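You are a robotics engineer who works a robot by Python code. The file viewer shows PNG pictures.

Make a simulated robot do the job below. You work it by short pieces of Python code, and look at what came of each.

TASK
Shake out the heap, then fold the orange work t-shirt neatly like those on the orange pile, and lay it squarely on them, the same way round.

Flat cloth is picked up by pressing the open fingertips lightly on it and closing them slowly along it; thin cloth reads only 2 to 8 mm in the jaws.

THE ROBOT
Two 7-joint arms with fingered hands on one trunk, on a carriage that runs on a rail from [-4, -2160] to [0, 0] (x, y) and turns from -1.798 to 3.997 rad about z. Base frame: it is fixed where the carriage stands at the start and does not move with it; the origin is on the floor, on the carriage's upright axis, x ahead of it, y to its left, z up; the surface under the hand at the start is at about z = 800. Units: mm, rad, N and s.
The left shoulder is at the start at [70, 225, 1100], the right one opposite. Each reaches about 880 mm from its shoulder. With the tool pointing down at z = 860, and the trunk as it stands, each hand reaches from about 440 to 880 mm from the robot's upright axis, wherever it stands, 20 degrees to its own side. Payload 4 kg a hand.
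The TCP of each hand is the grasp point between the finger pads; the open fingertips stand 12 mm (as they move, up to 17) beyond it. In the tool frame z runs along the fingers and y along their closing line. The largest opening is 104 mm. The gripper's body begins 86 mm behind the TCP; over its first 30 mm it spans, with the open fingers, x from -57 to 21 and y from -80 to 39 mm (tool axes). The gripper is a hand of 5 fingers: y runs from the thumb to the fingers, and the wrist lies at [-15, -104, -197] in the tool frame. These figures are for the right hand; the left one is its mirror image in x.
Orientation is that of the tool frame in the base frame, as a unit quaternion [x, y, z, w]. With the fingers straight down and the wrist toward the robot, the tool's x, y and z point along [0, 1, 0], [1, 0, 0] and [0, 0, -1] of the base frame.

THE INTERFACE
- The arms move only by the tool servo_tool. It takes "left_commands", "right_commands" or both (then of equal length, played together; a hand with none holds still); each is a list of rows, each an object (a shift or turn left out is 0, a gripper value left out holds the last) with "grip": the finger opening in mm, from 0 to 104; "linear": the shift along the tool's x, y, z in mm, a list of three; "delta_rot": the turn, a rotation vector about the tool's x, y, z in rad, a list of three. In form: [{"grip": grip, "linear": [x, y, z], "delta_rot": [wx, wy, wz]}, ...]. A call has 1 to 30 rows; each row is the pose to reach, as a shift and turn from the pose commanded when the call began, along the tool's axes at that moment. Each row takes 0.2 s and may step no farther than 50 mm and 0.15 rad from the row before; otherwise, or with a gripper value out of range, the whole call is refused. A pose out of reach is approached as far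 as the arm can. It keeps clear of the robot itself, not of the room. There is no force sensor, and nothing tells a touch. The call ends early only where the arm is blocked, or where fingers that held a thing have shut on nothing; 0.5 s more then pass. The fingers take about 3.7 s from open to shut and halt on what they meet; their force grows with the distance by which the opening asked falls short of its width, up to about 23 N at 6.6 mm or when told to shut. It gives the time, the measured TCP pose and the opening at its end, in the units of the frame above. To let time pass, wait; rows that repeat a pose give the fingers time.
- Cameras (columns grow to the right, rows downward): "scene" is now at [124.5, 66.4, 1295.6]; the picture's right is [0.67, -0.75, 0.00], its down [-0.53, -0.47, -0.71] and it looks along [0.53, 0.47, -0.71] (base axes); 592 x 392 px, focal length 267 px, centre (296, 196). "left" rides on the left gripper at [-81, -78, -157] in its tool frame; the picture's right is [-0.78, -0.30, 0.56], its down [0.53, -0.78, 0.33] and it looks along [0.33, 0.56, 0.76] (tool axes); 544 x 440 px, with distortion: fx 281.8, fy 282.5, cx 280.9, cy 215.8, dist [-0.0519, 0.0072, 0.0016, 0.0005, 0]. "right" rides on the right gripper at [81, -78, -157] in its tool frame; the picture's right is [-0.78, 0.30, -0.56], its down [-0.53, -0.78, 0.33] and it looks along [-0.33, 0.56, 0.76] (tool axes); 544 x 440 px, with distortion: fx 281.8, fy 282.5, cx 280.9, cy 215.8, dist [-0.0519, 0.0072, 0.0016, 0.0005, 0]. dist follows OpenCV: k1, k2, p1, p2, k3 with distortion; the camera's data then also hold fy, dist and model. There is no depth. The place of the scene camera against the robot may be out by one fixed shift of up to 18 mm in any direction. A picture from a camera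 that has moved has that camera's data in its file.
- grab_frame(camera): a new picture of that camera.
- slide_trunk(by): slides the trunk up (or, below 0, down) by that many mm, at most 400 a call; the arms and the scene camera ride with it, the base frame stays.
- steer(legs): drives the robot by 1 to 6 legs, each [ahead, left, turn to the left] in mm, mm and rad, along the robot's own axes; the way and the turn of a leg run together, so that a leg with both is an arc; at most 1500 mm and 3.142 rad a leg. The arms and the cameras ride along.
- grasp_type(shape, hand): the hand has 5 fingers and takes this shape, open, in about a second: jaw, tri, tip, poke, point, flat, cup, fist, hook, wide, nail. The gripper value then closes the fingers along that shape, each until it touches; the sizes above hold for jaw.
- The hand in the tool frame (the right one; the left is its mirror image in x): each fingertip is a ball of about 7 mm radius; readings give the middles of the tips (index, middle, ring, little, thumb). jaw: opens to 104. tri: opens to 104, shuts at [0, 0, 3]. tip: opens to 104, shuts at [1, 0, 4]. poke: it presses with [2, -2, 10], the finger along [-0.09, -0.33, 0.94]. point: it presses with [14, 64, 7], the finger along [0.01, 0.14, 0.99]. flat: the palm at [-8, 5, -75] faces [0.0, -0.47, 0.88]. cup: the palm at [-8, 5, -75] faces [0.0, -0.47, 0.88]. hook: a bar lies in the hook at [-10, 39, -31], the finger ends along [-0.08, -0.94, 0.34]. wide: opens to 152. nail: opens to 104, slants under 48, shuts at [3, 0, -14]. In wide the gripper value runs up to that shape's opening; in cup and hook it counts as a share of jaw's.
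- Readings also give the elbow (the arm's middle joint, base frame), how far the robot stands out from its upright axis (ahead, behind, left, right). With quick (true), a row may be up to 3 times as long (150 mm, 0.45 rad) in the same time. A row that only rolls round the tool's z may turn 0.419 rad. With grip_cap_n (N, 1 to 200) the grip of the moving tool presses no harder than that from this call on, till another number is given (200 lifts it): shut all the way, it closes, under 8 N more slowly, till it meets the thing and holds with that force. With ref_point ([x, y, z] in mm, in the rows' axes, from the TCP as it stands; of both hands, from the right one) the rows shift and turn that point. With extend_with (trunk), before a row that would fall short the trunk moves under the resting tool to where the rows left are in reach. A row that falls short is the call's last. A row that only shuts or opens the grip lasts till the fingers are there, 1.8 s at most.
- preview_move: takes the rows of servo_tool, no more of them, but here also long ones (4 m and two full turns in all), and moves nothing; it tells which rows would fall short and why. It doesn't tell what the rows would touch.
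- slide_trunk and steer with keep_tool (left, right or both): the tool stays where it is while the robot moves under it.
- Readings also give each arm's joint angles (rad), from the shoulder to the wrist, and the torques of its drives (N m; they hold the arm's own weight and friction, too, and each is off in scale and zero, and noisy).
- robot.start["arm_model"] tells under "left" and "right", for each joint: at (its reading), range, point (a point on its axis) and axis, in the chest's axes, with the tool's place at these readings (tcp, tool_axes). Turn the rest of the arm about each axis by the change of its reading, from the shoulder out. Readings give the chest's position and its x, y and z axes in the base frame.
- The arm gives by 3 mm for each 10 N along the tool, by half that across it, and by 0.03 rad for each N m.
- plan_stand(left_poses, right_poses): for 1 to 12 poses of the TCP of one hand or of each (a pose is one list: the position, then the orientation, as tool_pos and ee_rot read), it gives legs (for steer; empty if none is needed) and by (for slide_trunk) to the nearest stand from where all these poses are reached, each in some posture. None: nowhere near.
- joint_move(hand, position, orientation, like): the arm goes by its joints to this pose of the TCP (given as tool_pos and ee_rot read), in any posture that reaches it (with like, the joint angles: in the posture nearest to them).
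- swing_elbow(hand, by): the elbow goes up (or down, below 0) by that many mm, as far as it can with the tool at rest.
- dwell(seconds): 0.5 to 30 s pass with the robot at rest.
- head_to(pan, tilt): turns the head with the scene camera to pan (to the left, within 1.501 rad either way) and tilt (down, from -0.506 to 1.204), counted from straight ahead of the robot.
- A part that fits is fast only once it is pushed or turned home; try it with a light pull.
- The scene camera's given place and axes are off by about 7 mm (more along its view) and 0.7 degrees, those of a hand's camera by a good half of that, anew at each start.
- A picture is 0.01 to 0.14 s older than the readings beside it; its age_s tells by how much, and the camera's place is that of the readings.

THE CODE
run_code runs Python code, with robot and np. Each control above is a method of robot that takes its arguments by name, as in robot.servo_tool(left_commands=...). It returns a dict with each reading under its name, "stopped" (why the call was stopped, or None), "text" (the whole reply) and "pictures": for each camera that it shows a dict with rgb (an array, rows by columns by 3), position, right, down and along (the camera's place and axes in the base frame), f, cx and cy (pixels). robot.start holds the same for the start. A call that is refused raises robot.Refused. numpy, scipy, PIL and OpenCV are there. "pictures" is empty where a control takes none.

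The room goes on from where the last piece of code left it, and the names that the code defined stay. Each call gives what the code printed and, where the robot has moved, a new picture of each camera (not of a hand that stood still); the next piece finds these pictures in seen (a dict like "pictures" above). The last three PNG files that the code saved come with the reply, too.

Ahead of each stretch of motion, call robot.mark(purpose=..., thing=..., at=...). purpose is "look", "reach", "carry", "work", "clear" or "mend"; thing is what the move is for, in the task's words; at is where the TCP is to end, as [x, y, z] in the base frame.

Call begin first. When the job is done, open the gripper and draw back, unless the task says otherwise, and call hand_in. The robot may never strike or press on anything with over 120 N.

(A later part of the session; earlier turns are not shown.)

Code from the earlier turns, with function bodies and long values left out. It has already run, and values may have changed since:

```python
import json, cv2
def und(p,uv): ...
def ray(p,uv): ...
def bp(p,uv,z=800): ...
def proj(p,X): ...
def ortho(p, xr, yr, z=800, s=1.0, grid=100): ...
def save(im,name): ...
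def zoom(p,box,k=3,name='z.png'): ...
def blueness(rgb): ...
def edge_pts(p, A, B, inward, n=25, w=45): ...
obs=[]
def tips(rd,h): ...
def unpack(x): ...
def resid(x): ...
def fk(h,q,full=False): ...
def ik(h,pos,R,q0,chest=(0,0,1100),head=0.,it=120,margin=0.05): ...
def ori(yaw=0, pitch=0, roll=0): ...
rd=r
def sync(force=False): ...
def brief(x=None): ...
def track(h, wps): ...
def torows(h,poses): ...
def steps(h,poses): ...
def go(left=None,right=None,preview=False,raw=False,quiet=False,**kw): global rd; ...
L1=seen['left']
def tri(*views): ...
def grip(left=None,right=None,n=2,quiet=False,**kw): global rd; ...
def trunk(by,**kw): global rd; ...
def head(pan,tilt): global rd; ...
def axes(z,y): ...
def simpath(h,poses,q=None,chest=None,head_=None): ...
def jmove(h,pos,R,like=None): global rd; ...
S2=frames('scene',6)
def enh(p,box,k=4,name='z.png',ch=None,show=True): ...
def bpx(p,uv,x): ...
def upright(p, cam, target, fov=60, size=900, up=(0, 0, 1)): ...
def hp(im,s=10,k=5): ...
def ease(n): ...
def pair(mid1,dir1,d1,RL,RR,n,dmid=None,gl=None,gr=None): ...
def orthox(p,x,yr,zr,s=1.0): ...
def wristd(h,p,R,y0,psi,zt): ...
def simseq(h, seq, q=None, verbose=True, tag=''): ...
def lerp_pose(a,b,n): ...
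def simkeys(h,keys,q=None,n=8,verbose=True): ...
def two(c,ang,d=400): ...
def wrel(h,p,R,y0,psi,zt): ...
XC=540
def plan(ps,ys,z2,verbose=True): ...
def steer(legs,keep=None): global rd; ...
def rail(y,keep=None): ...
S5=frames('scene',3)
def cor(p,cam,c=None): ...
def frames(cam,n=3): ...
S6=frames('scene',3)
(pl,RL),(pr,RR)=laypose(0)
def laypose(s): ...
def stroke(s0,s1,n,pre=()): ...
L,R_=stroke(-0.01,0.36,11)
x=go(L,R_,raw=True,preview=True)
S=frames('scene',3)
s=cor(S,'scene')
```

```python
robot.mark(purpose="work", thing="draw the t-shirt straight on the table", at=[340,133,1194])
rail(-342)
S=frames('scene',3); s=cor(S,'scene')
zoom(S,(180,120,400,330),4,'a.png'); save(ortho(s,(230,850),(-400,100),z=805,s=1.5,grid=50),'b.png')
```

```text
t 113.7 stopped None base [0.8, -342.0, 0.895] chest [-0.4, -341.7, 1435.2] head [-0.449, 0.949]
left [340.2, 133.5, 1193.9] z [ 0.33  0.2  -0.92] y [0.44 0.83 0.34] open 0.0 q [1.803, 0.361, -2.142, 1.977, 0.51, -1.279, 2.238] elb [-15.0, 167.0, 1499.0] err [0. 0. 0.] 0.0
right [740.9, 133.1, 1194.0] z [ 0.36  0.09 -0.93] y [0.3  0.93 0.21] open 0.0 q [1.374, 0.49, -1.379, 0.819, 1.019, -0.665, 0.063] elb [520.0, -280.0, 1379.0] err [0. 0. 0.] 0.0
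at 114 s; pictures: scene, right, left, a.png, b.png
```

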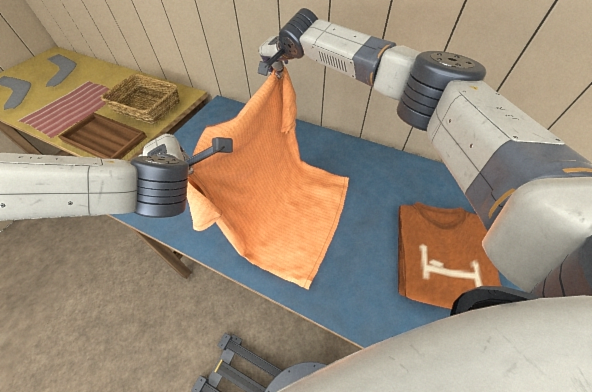

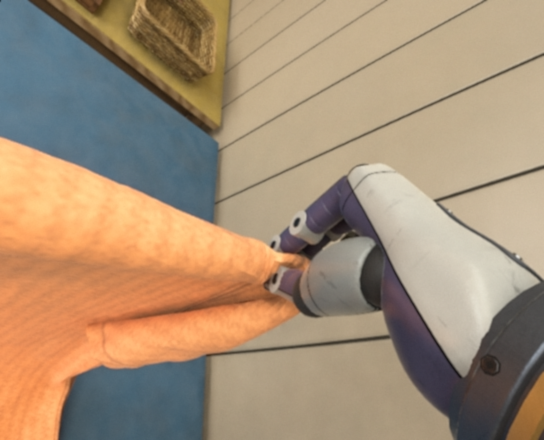

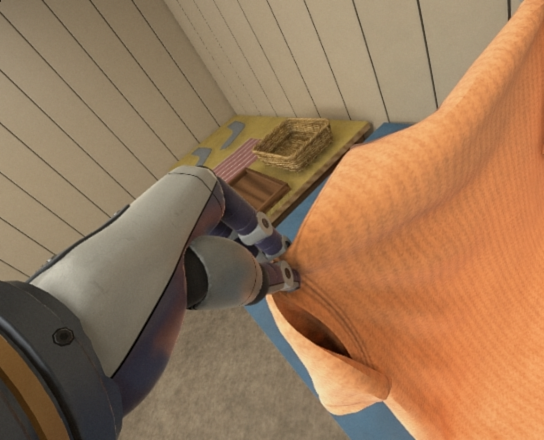

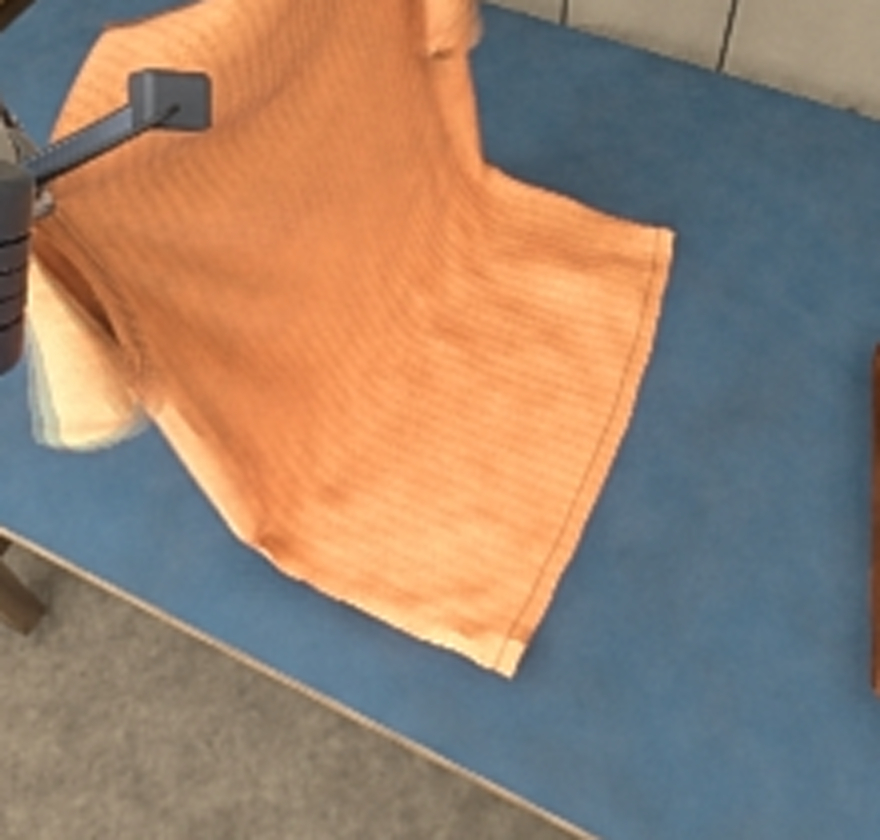

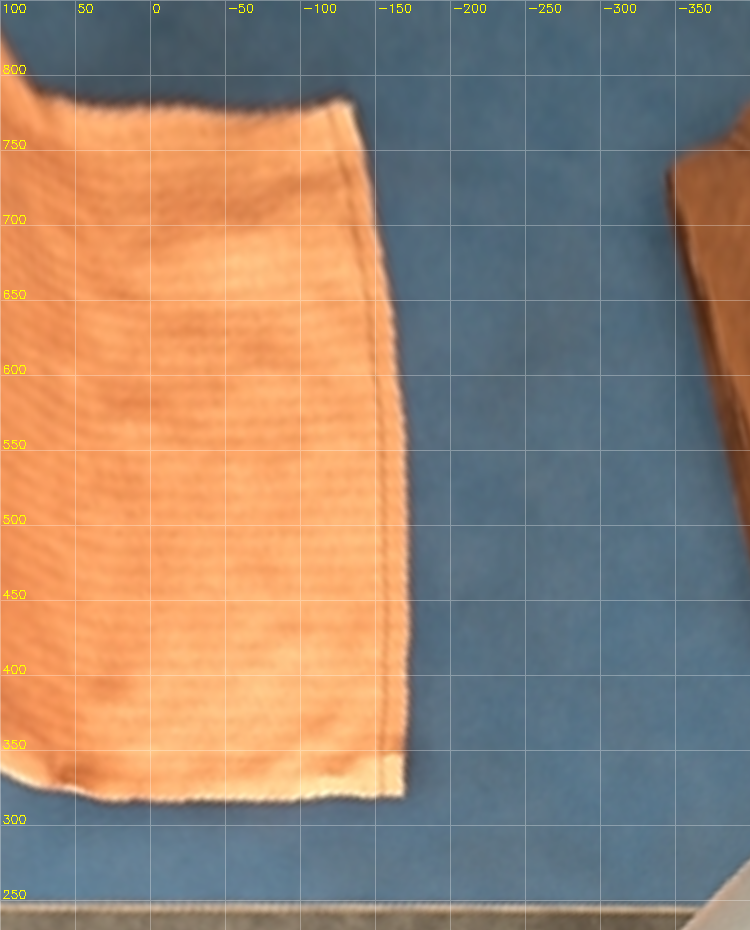

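```python
robot.mark(purpose="work", thing="lay the t-shirt flat, front down", at=[340,385,865])
rail(-110,keep='both')
trunk(-250,keep_tool='both')
LW=[(12,[340,385,868],ori(70,0,-5))]; RW=[(12,[742,372,868],ori(72,0,-15))]
x=go(LW,RW,preview=True)
```

```text
t 119.5 stopped None base [-0.6, -107.5, 0.89] chest [0.4, -107.9, 1436.1] head [-0.449, 0.949]
left [340.8, 134.5, 1193.4] z [ 0.33  0.2  -0.92] y [0.45 0.83 0.34] open 0.0 q [1.676, -0.164, -1.951, 2.08, 0.705, -1.857, 2.512] elb [134.0, 299.0, 1463.0] err [0. 0. 0.] 0.0
right [741.7, 133.6, 1193.7] z [ 0.36  0.09 -0.93] y [0.31 0.93 0.21] open 0.0 q [1.236, 1.211, -1.363, 1.614, 0.97, -0.649, 0.22] elb [544.0, -288.0, 1395.0] err [0. 0. 0.] 0.0
t 124.1 stopped None base [-0.7, -107.5, 0.89] chest [-0.1, -108.7, 1186.8] head [-0.449, 0.949]
left [340.5, 133.6, 1193.9] z [ 0.33  0.2  -0.92] y [0.45 0.83 0.34] open 0.0 q [2.035, -0.023, -1.374, 2.016, 1.136, -1.965, 2.112] elb [79.0, 305.0, 1342.0] err [0. 0. 0.] 0.0
right [741.2, 132.8, 1194.6] z [ 0.36  0.09 -0.93] y [0.3  0.93 0.21] open 0.0 q [1.686, 1.121, -1.199, 1.501, 1.29, -1.187, -0.058] elb [553.0, -255.0, 1213.0] err [0. 0. 0.] 0.0
left max step [44.304  0.043]
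right max step [43.575  0.024]
right hand would fall short: row 12 (row 12: the arm is stretched; short by 18.0 mm and 0.017 rad; the last pose is in reach with the trunk moved by -100.0 mm; with extend_with the robot looks for a place from which the rows are in reach)
left fingertips at the last pose, as now bent (base frame): [[348.0, 389.0, 863.0], [329.0, 390.0, 862.0], [314.0, 394.0, 865.0], [300.0, 402.0, 876.0], [339.0, 379.0, 864.0]]
right fingertips at the last pose, as now bent (base frame): [[738.0, 377.0, 862.0], [755.0, 371.0, 866.0], [768.0, 364.0, 873.0], [780.0, 361.0, 890.0], [743.0, 366.0, 865.0]]
at 124 s; pictures: scene
```

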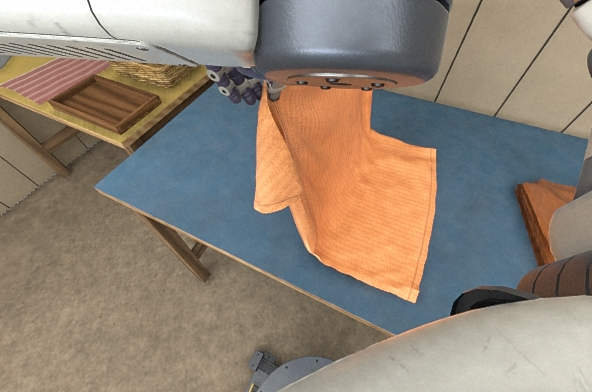

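```python
LW=[(11,[340,342,890],ori(70,0,-5))]; RW=[(11,[742,328,890],ori(72,0,-15))]
x=go(LW,RW,preview=True)
if 'every row is in reach' in x['text']:
    go(LW,RW)
    head(-0.3,0.75)
    rail(-3)
```

```text
left max step [43.466  0.047]
right max step [42.674  0.026]
every row is in reach
left fingertips at the last pose, as now bent (base frame): [[348.0, 346.0, 885.0], [329.0, 347.0, 884.0], [314.0, 351.0, 887.0], [300.0, 359.0, 898.0], [339.0, 336.0, 886.0]]
right fingertips at the last pose, as now bent (base frame): [[738.0, 332.0, 884.0], [755.0, 327.0, 888.0], [768.0, 320.0, 896.0], [780.0, 317.0, 912.0], [743.0, 322.0, 887.0]]
t 127.2 stopped None base [-0.7, -107.5, 0.89] chest [-0.3, -109.2, 1186.3] head [-0.449, 0.949]
left [339.6, 341.9, 889.8] z [ 0.09 -0.03 -1.  ] y [0.34 0.94 0.01] open 0.0 q [1.637, 0.304, -1.957, 1.768, 0.885, -1.333, 2.021] elb [10.0, 396.0, 1200.0] err [-0.4 -0.1 -0.2] 0.007
right [742.6, 327.1, 890.1] z [ 0.25 -0.08 -0.97] y [ 0.31  0.95 -0.  ] open 0.0 q [1.337, 0.435, -1.333, 0.646, 1.183, -0.806, -0.188] elb [510.0, -33.0, 1116.9] err [ 0.6 -0.9  0.1] 0.004
t 130.3 stopped None base [-3.3, -1.1, 0.894] chest [-0.1, -4.5, 1186.3] head [-0.3, 0.75]
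left [339.4, 446.9, 890.2] z [ 0.08 -0.03 -1.  ] y [0.34 0.94 0.  ] open 0.0 q [1.637, 0.302, -1.955, 1.765, 0.895, -1.335, 2.012] elb [10.0, 501.0, 1201.0] err [0. 0. 0.] 0.0
right [742.6, 432.3, 890.3] z [ 0.25 -0.08 -0.97] y [ 0.31  0.95 -0.  ] open 0.0 q [1.335, 0.435, -1.333, 0.646, 1.183, -0.806, -0.188] elb [511.0, 72.0, 1117.0] err [0. 0. 0.] 0.0
at 130 s; pictures: scene, right, left
```

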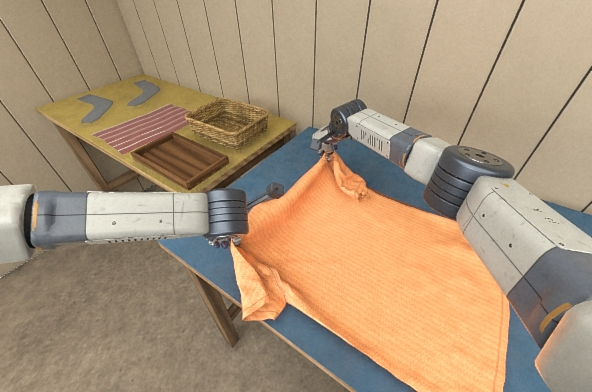

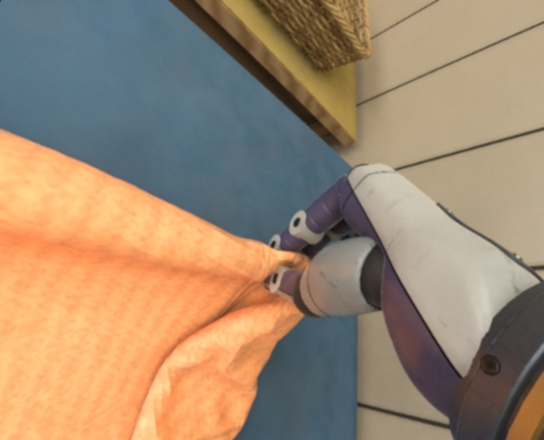

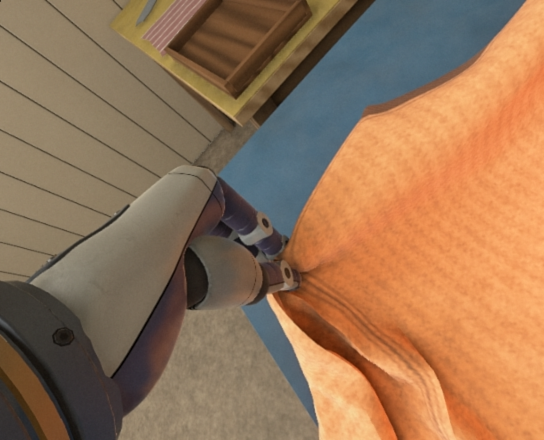

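```python
LW=[(6,[339,452,826],ori(72,-8,0))]; RW=[(6,[742,436,828],ori(70,-3,-15))]
x=go(LW,RW,preview=True)
if 'every row is in reach' not in x['text']:
    trunk(-62); 
else: go(LW,RW)
S=frames('scene',3); s=cor(S,'scene')
save(ortho(s,(200,1000),(-300,650),z=805,s=1.2,grid=50),'b.png')
```

```text
left max step [13.596  0.035]
right max step [13.176  0.013]
every row is in reach
left fingertips at the last pose, as now bent (base frame): [[347.0, 455.0, 820.0], [328.0, 456.0, 820.0], [313.0, 460.0, 826.0], [300.0, 469.0, 837.0], [338.0, 446.0, 822.0]]
right fingertips at the last pose, as now bent (base frame): [[738.0, 441.0, 822.0], [755.0, 435.0, 825.0], [767.0, 428.0, 834.0], [779.0, 425.0, 850.0], [743.0, 430.0, 825.0]]
t 132.4 stopped None base [-3.3, -0.9, 0.894] chest [0.1, -3.4, 1187.5] head [-0.3, 0.75]
left [339.1, 452.8, 825.4] z [-0.05 -0.13 -0.99] y [ 0.31  0.94 -0.14] open 0.0 q [1.527, 0.241, -1.974, 1.559, 1.0, -1.272, 1.883] elb [28.0, 492.0, 1165.0] err [ 0.1  0.8 -0.6] 0.005
right [742.1, 437.0, 827.6] z [ 0.23 -0.13 -0.96] y [ 0.34  0.94 -0.05] open 0.0 q [1.288, 0.229, -1.278, 0.253, 1.241, -0.712, -0.386] elb [468.0, 126.0, 1099.0] err [ 0.1  1.  -0.4] 0.008
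at 133 s; pictures: scene, right, left, b.png
```

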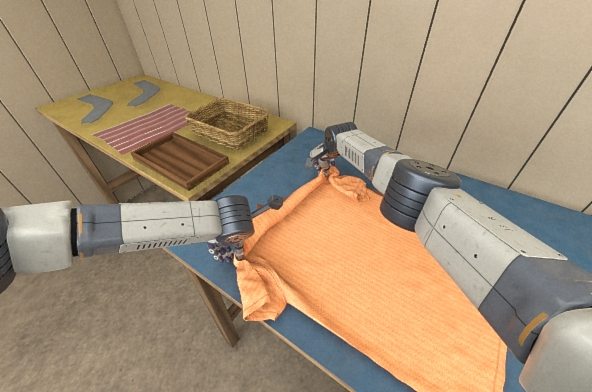

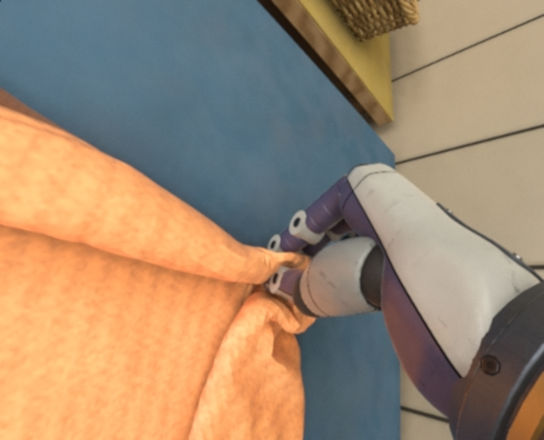

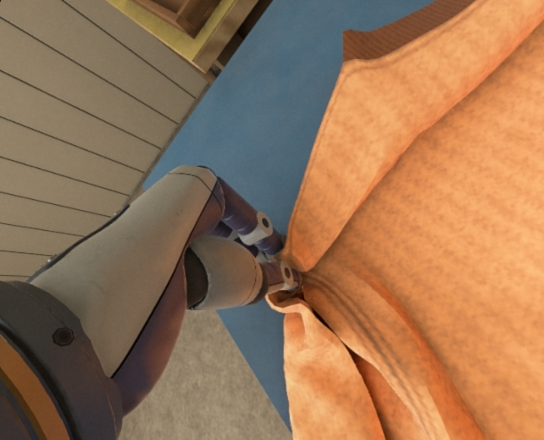

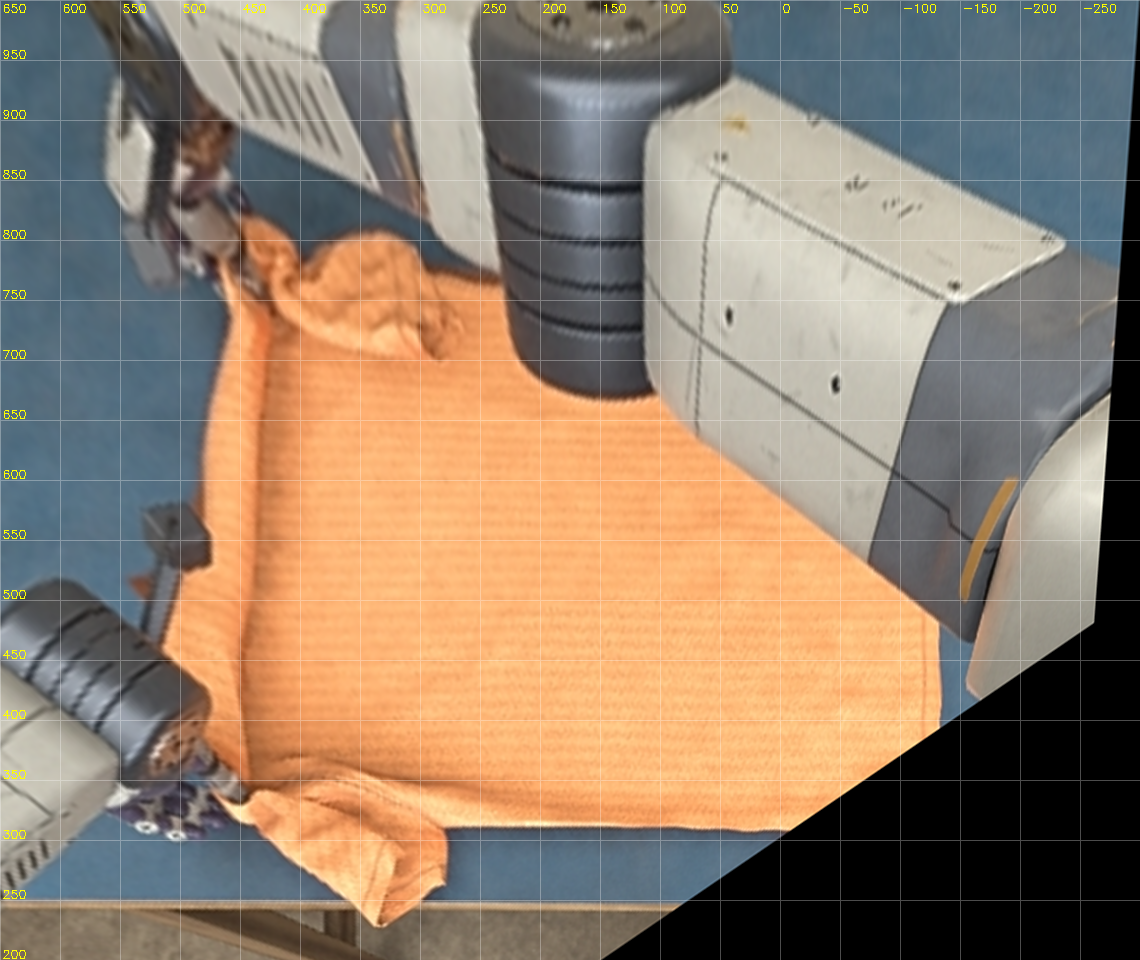

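```python
Lp=frames('left',2); Rp=frames('right',2)
a=ortho(cor(Lp,'left'),(300,800),(350,620),z=810,s=2,grid=50); b=ortho(cor(Rp,'right'),(300,800),(350,620),z=810,s=2,grid=50)
save(np.hstack([a,b]),'a.png'); zoom(S,(215,150,385,280),6,'b.png')
```

```text
at 134 s; pictures: a.png, b.png
```

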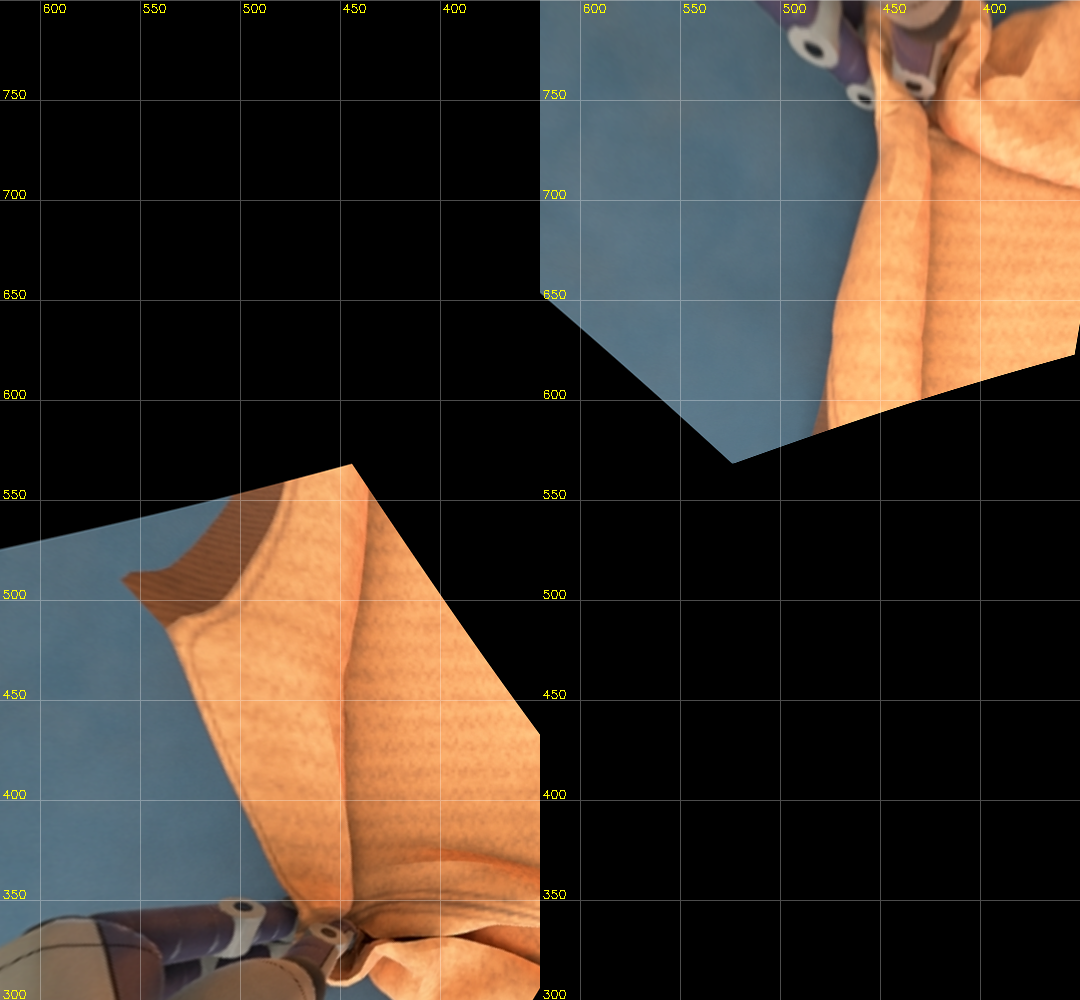

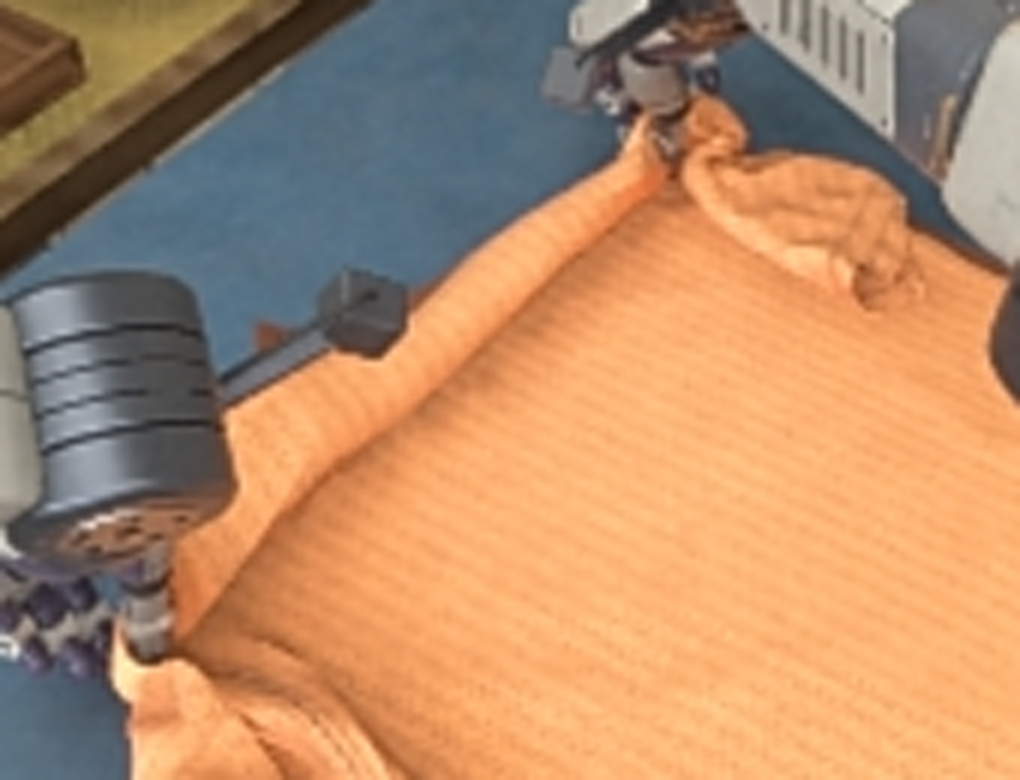

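```python
robot.mark(purpose="mend", thing="roll out the tucked collar corner", at=[738,345,830])
go([(8,[339,425,826],None)],[(4,[740,400,845],None),(8,[733,345,832],None)])
S=frames('scene',2); s=cor(S,'scene')
save(ortho(s,(200,1000),(100,650),z=805,s=1.4,grid=50),'b.png')
```

```text
t 136.5 stopped None base [-3.3, -0.9, 0.894] chest [0.1, -3.7, 1186.6] head [-0.3, 0.75]
left [339.2, 425.2, 825.4] z [-0.04 -0.13 -0.99] y [ 0.31  0.94 -0.14] open 0.0 q [1.518, 0.211, -1.965, 1.606, 0.986, -1.321, 1.946] elb [37.0, 487.0, 1162.0] err [ 0.2  0.2 -0.6] 0.005
right [733.1, 345.6, 832.0] z [ 0.23 -0.14 -0.96] y [ 0.34  0.94 -0.05] open 0.0 q [1.21, 0.7, -1.382, 1.028, 1.07, -0.799, 0.038] elb [539.0, -18.0, 1094.0] err [0.1 0.6 0. ] 0.002
at 137 s; pictures: scene, right, left, b.png
```

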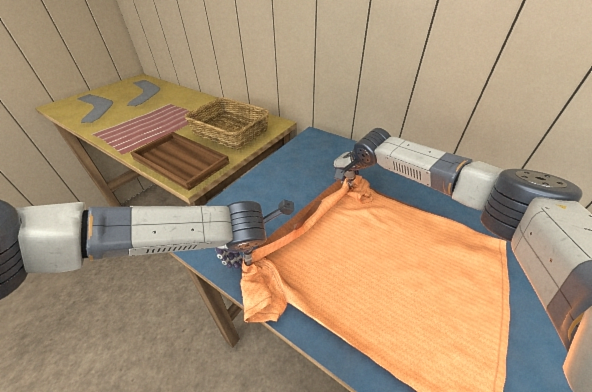

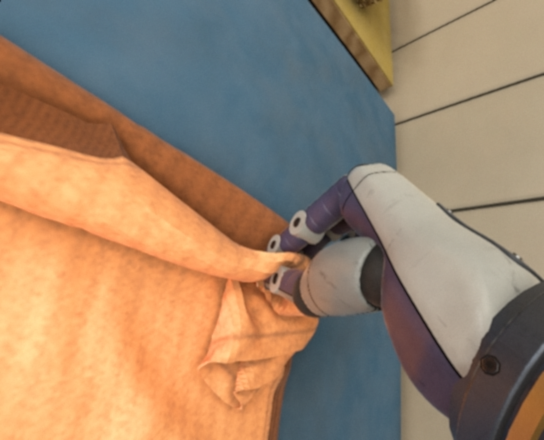

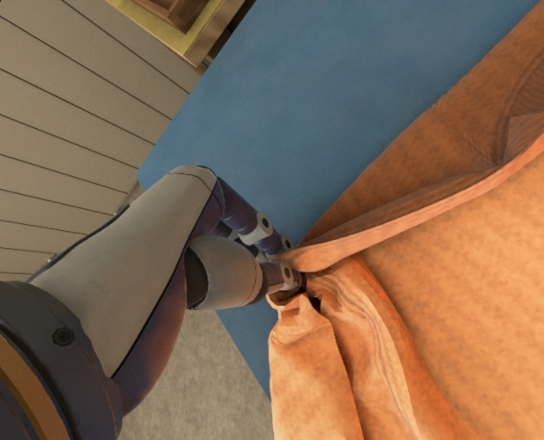

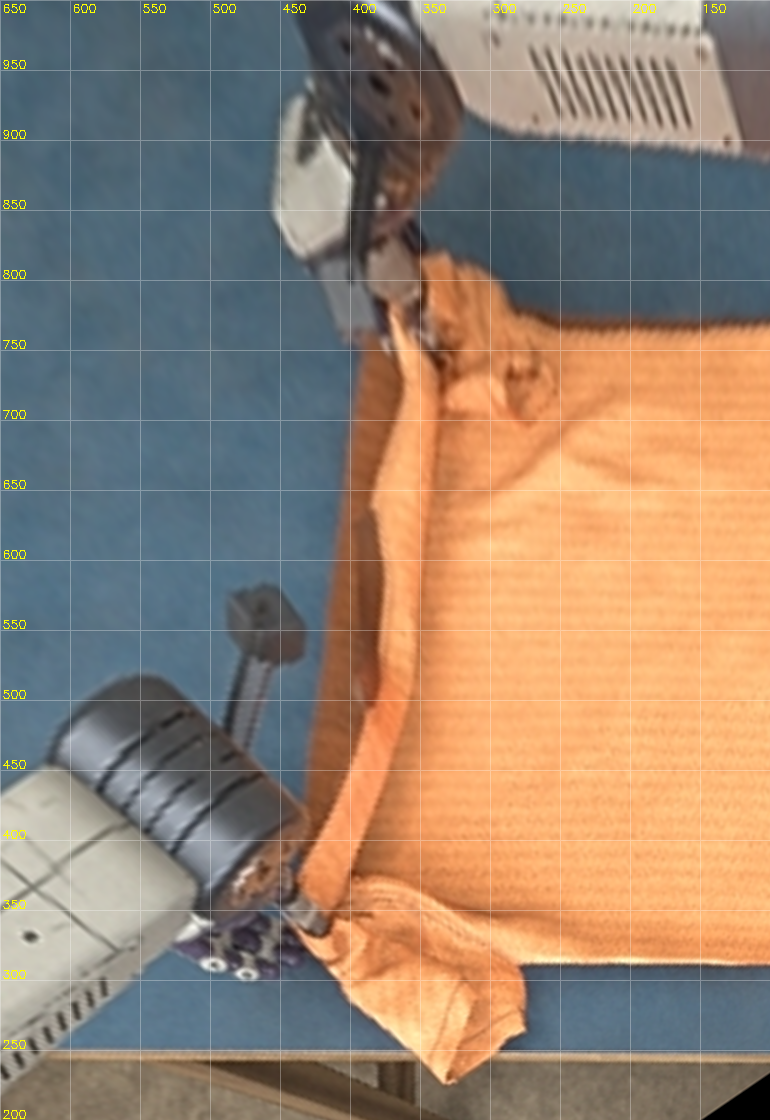

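```python
go([(9,[341,448,821],ori(72,-3,0))],[(9,[738,430,823],ori(70,0,-15))])
S=frames('scene',2); s=cor(S,'scene')
save(ortho(s,(200,1000),(100,650),z=805,s=1.4,grid=50),'b.png')
```

```text
t 138.9 stopped None base [-3.3, -0.9, 0.894] chest [0.2, -3.7, 1185.5] head [-0.3, 0.75]
left [342.3, 448.1, 820.1] z [-0.02 -0.05 -1.  ] y [ 0.31  0.95 -0.06] open 0.0 q [1.529, 0.208, -2.012, 1.587, 0.918, -1.302, 1.974] elb [38.0, 486.0, 1163.0] err [ 1.3  0.1 -0.9] 0.007
right [737.9, 430.5, 822.9] z [ 0.24 -0.09 -0.97] y [ 0.34  0.94 -0.  ] open 0.0 q [1.243, 0.37, -1.321, 0.536, 1.15, -0.696, -0.18] elb [494.0, 84.0, 1086.0] err [-0.1  0.5 -0.1] 0.003
at 139 s; pictures: scene, right, left, b.png
```

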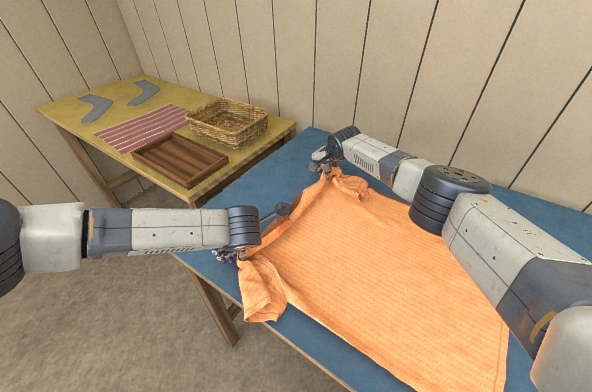

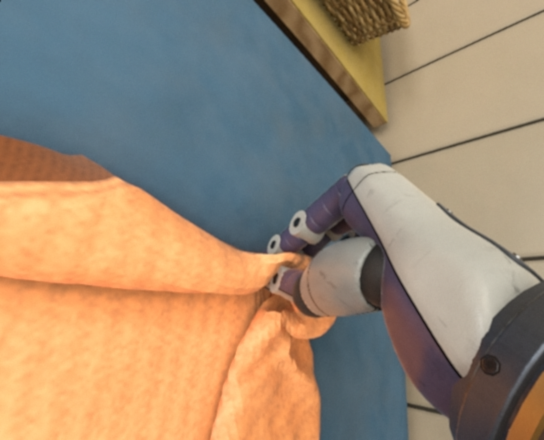

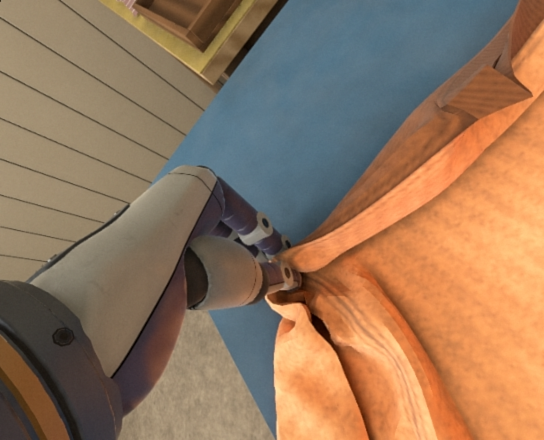

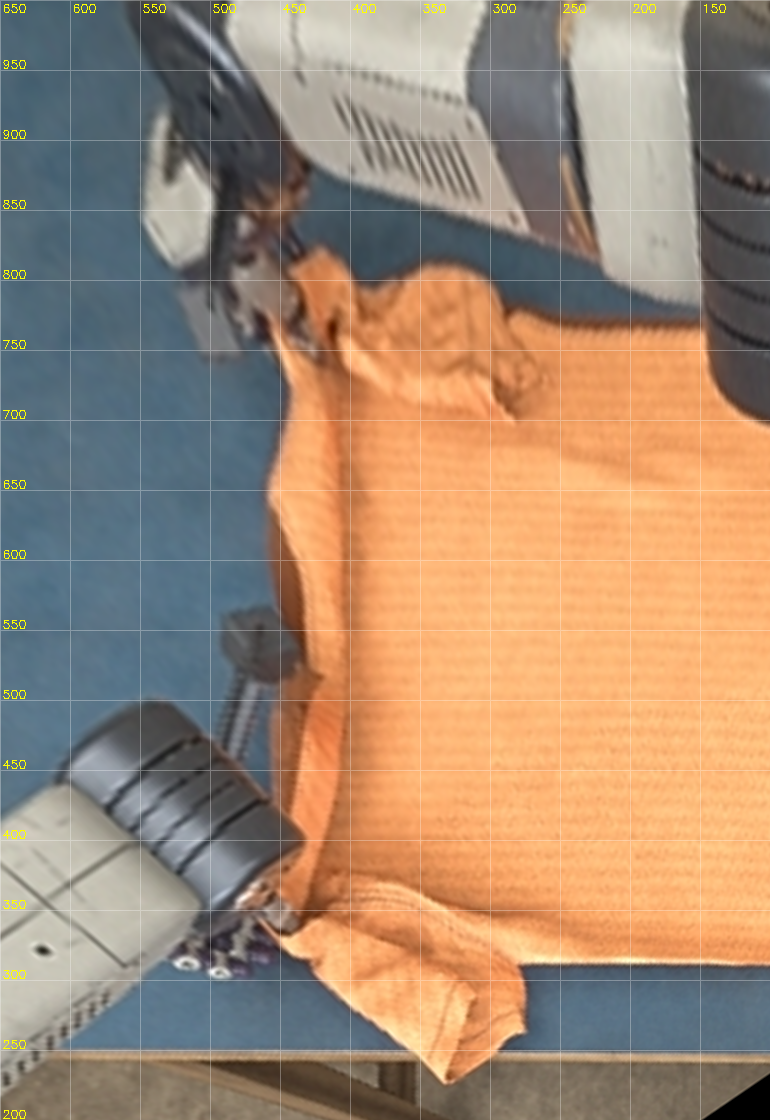

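```python
LW=[(6,[341,462,828],ori(76,-28,0))]; RW=[(6,[738,436,824],ori(70,-4,-16))]
x=go(LW,RW,preview=True)
if 'every row is in reach' in x['text']: go(LW,RW)
S=frames('scene',2); s=cor(S,'scene')
save(ortho(s,(200,1000),(100,650),z=805,s=1.4,grid=50),'b.png')
```

```text
left max step [3.304 0.093]
right max step [1.284 0.015]
every row is in reach
left fingertips at the last pose, as now bent (base frame): [[348.0, 464.0, 820.0], [329.0, 464.0, 822.0], [315.0, 468.0, 828.0], [302.0, 480.0, 837.0], [340.0, 456.0, 826.0]]
right fingertips at the last pose, as now bent (base frame): [[734.0, 441.0, 818.0], [751.0, 436.0, 821.0], [763.0, 428.0, 830.0], [775.0, 426.0, 847.0], [739.0, 430.0, 822.0]]
t 140.8 stopped None base [-3.3, -0.9, 0.894] chest [0.3, -4.0, 1185.5] head [-0.3, 0.75]
left [342.2, 461.6, 827.7] z [-0.11 -0.46 -0.88] y [ 0.21  0.86 -0.47] open 0.0 q [1.463, 0.26, -1.822, 1.288, 1.386, -1.262, 1.525] elb [22.0, 493.0, 1145.0] err [ 1.2 -0.4 -0.3] 0.004
right [737.9, 436.7, 824.1] z [ 0.24 -0.15 -0.96] y [ 0.34  0.94 -0.07] open 0.0 q [1.286, 0.225, -1.288, 0.269, 1.211, -0.73, -0.356] elb [467.0, 127.0, 1097.0] err [-0.1  0.7  0.1] 0.005
at 141 s; pictures: scene, right, left, b.png
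```

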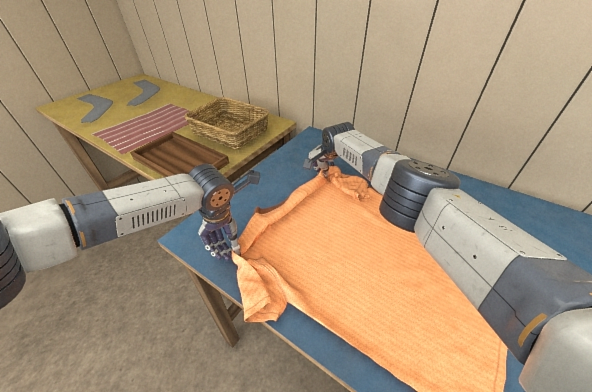

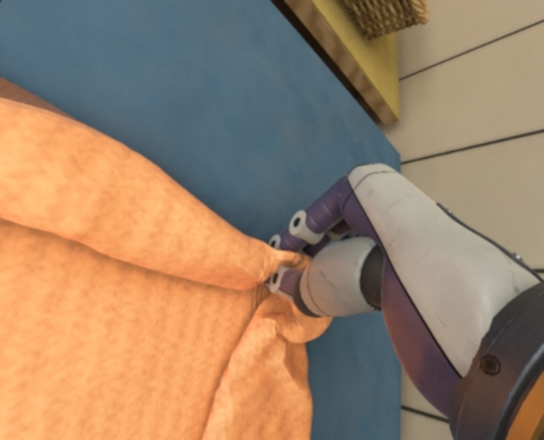

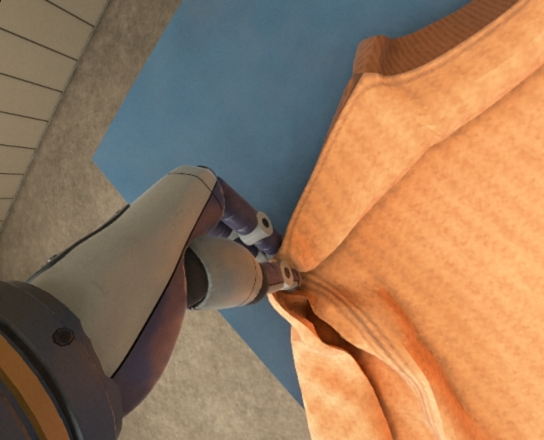

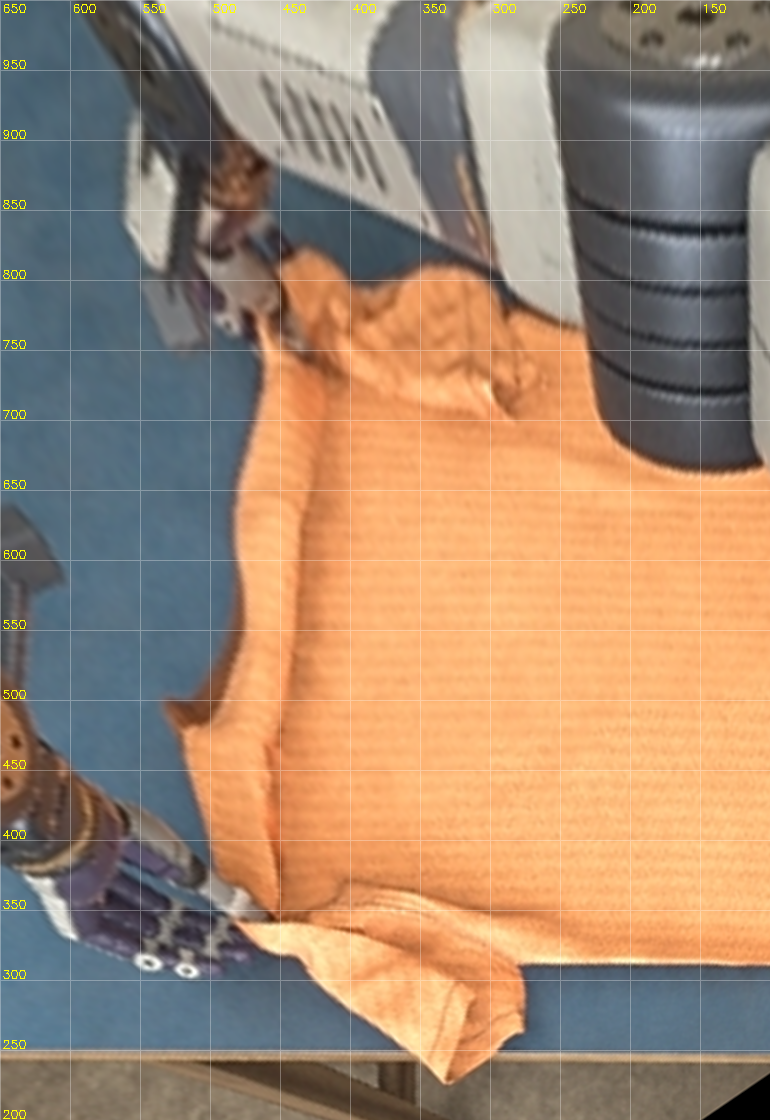

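```python
robot.mark(purpose="clear", thing="let go of the shoulders", at=[360,470,980])
go([(3,[344,456,826],None)],[(3,[735,418,823],ori(70,0,-15))],quiet=True)
grip(left=45,right=45,n=1,quiet=True)
LW=[(3,[344,468,880],None,55),(8,[380,470,1000],ori(45,0,0),70)]; RW=[(3,[735,420,880],None,55),(8,[700,330,1000],ori(55,10,-10),70)]
go(LW,RW)
S=frames('scene',2); s=cor(S,'scene')
save(ortho(s,(200,1000),(-200,650),z=805,s=1.3,grid=50),'b.png')
```

```text
Traceback (most recent call last):
  File "code53", line 6, in <module>
    go(LW,RW)
    ~~^^^^^^^
  File "code6", line 83, in go
    elif s[0]>lim[0] or s[1]>lim[1]: raise Exception(f'{h} step {s}')
                                     ^^^^^^^^^^^^^^^^^^^^^^^^^^^^^^^^
Exception: left step (np.float64(29.605031367120212), 0.18676965088485759)
at 143 s; pictures: scene, right, left
```

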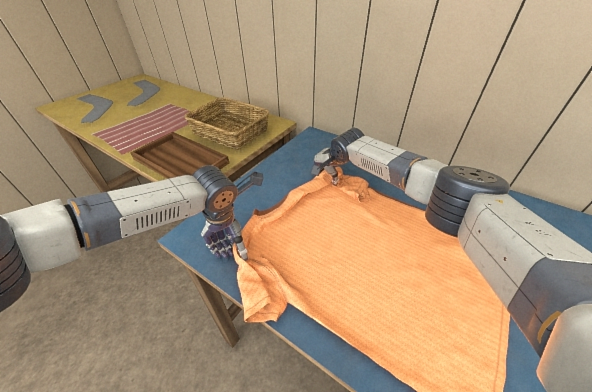

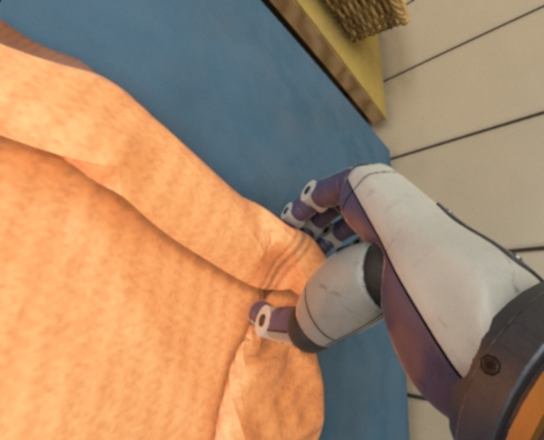

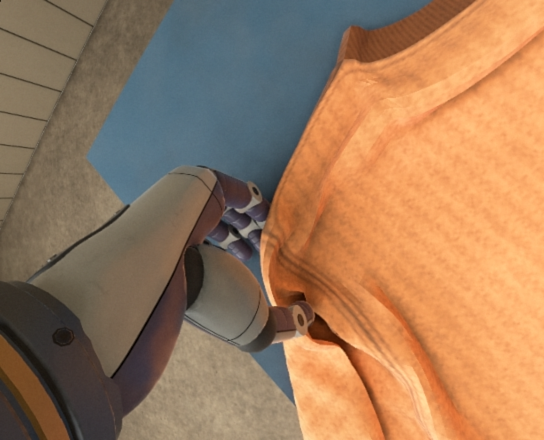

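```python
LW=[(3,[344,480,870],None,50),(12,[330,540,1040],ori(50,0,0),70)]; RW=[(3,[735,430,875],None,50),(12,[620,230,1060],ori(55,5,-5),70)]
go(LW,RW)
S=frames('scene',2); s=cor(S,'scene')
save(ortho(s,(200,1000),(-200,650),z=805,s=1.3,grid=50),'b.png')
```

```text
t 146.3 stopped None base [-3.3, -0.9, 0.894] chest [0.1, -3.9, 1187.9] head [-0.3, 0.75]
left [331.0, 539.9, 1039.2] z [ 0. -0. -1.] y [ 0.64  0.77 -0.  ] open 69.0 q [1.826, 0.518, -1.773, 1.655, 1.183, -1.208, 1.223] elb [-64.0, 518.0, 1261.1] err [ 1.  -0.1 -0.8] 0.004
right [620.0, 229.6, 1059.7] z [ 0.12  0.02 -0.99] y [0.57 0.81 0.09] open 67.4 q [1.445, 1.222, -1.236, 1.962, 1.091, -1.255, 0.675] elb [547.0, -182.0, 1178.0] err [ 0.  -0.4 -0.3] 0.005
at 146 s; pictures: scene, right, left, b.png
```

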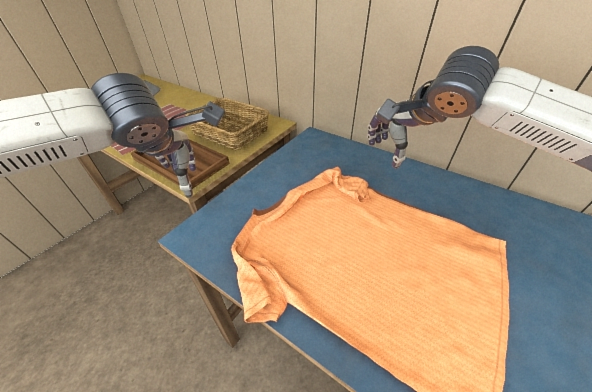

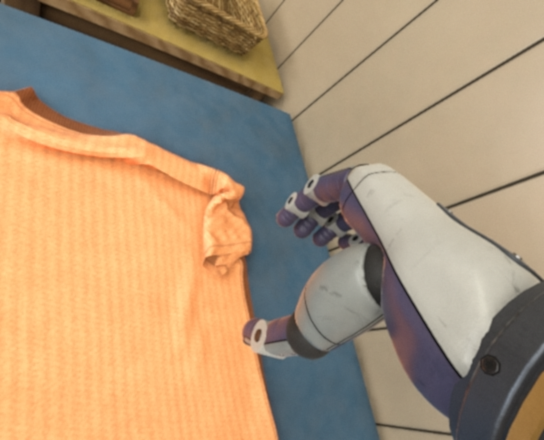

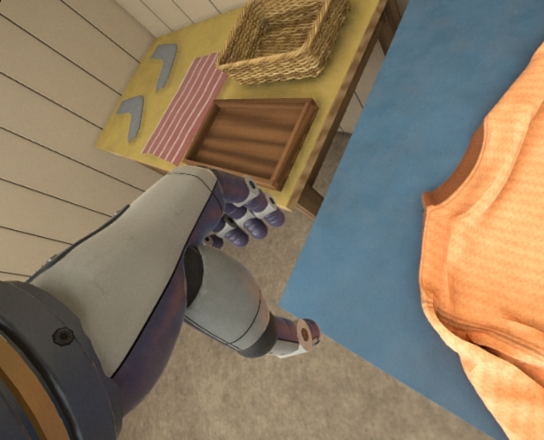

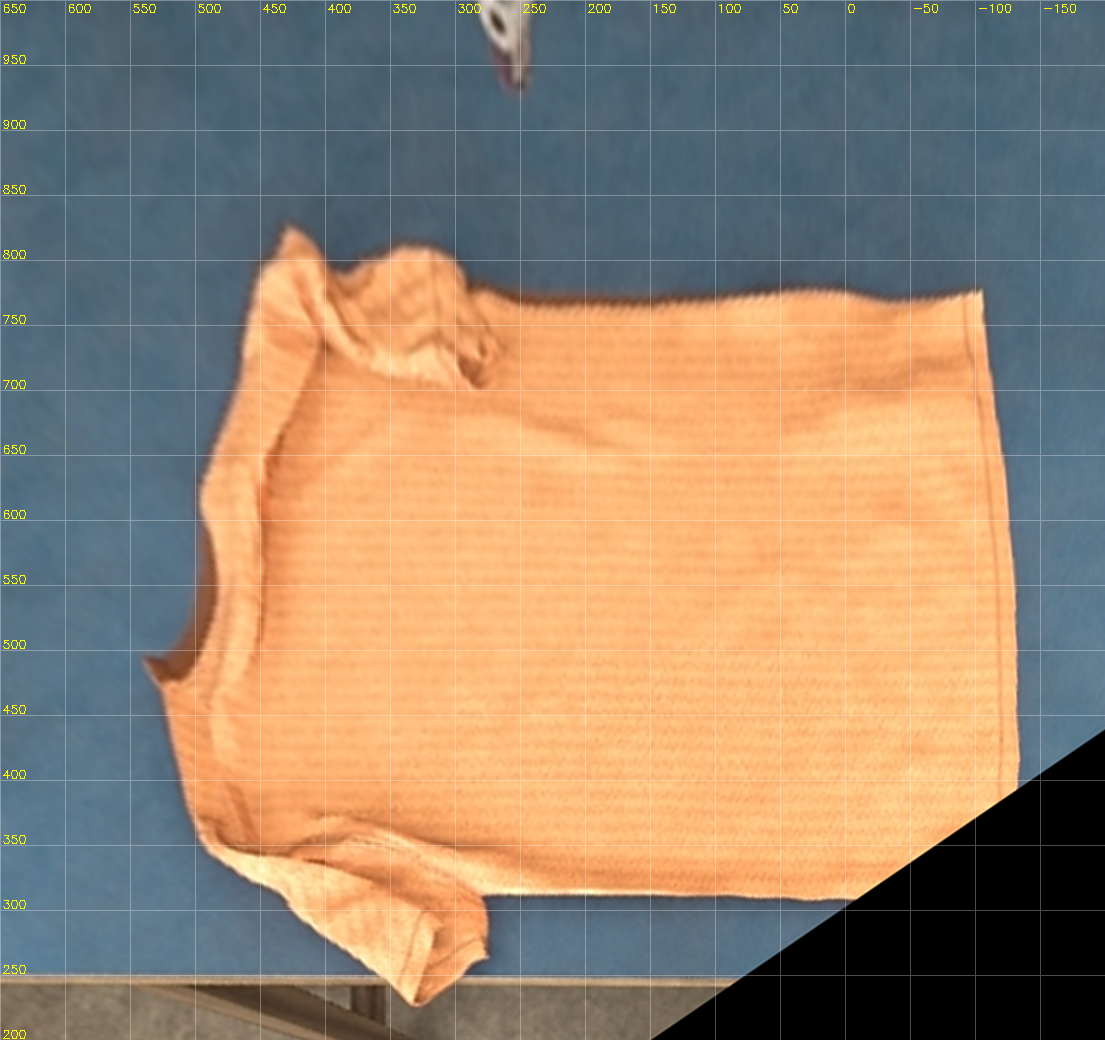

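```python
S7=frames('scene',3); L7=frames('left',2); R7=frames('right',2)
def addobs(nm,cam,p):
    pc=cor(p,cam)
    for e,(A,B,inw,val) in {'far':((1028,640),(1028,-650),(-1,0),1028),'near':((256,640),(256,-650),(1,0),256),'left':((290,689),(990,689),(0,-1),689)}.items():
        q=edge_pts(pc,A,B,inw,n=60,w=30)
        if len(q)>3:
            g=bp(pc,q,802); k=0 if e!='left' else 1
            keep=np.abs(g[:,k]-np.median(g[:,k]))<6
            if keep.sum()>3:
                print(nm,e,keep.sum(),np.round(g[keep][[0,-1],:2]).tolist()); obs.append((cam,p,e,q[keep]))
for nm,cam,p in (('s5','scene',S5),('s6','scene',S6),('s7','scene',S7),('s2','scene',S2),('l7','left',L7),('r7','right',R7),('l1','left',L1),('lp','left',Lp),('rp','right',Rp)): addobs(nm,cam,p)
print(proj(cor(S7,'scene'),tips(rd,'left')).round(1).tolist(),proj(cor(S7,'scene'),tips(rd,'right')).round(1).tolist())
T7L=tips(rd,'left');T7R=tips(rd,'right')
a=cv2.resize(S7['rgb'][130:210,150:220],None,fx=9,fy=9,interpolation=cv2.INTER_CUBIC); b=cv2.resize(S7['rgb'][100:180,355:425],None,fx=9,fy=9,interpolation=cv2.INTER_CUBIC)
save(np.hstack([a,b]),'a.png')
```

```text
s5 far 10 [[1028.0, -453.0], [1026.0, -650.0]]
s5 near 16 [[255.0, -323.0], [253.0, -650.0]]
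s6 far 9 [[1027.0, 637.0], [1021.0, -649.0]]
s6 near 54 [[253.0, 637.0], [248.0, -519.0]]
s6 left 60 [[290.0, 679.0], [988.0, 678.0]]
s7 far 41 [[1023.0, 638.0], [1023.0, -277.0]]
s7 near 18 [[252.0, 638.0], [250.0, 137.0]]
s7 left 59 [[289.0, 681.0], [975.0, 678.0]]
s2 far 42 [[1034.0, 639.0], [1026.0, -648.0]]
s2 left 44 [[479.0, 689.0], [988.0, 685.0]]
l7 near 9 [[258.0, 639.0], [256.0, 443.0]]
l7 left 49 [[290.0, 688.0], [857.0, 690.0]]
r7 far 18 [[1019.0, 638.0], [1021.0, -80.0]]
r7 left 43 [[492.0, 689.0], [988.0, 680.0]]
l1 far 17 [[1032.0, 639.0], [1030.0, 291.0]]
l1 left 18 [[444.0, 689.0], [987.0, 689.0]]
lp left 19 [[291.0, 685.0], [502.0, 683.0]]
rp far 4 [[1018.0, 356.0], [1017.0, 292.0]]
rp left 21 [[739.0, 685.0], [974.0, 679.0]]
[[192.4, 165.7], [184.2, 166.7], [175.7, 167.0], [166.7, 162.7], [188.6, 190.0]] [[370.5, 140.4], [377.2, 138.2], [383.8, 134.8], [389.8, 128.5], [393.9, 161.6]]
at 146 s; pictures: a.png
```

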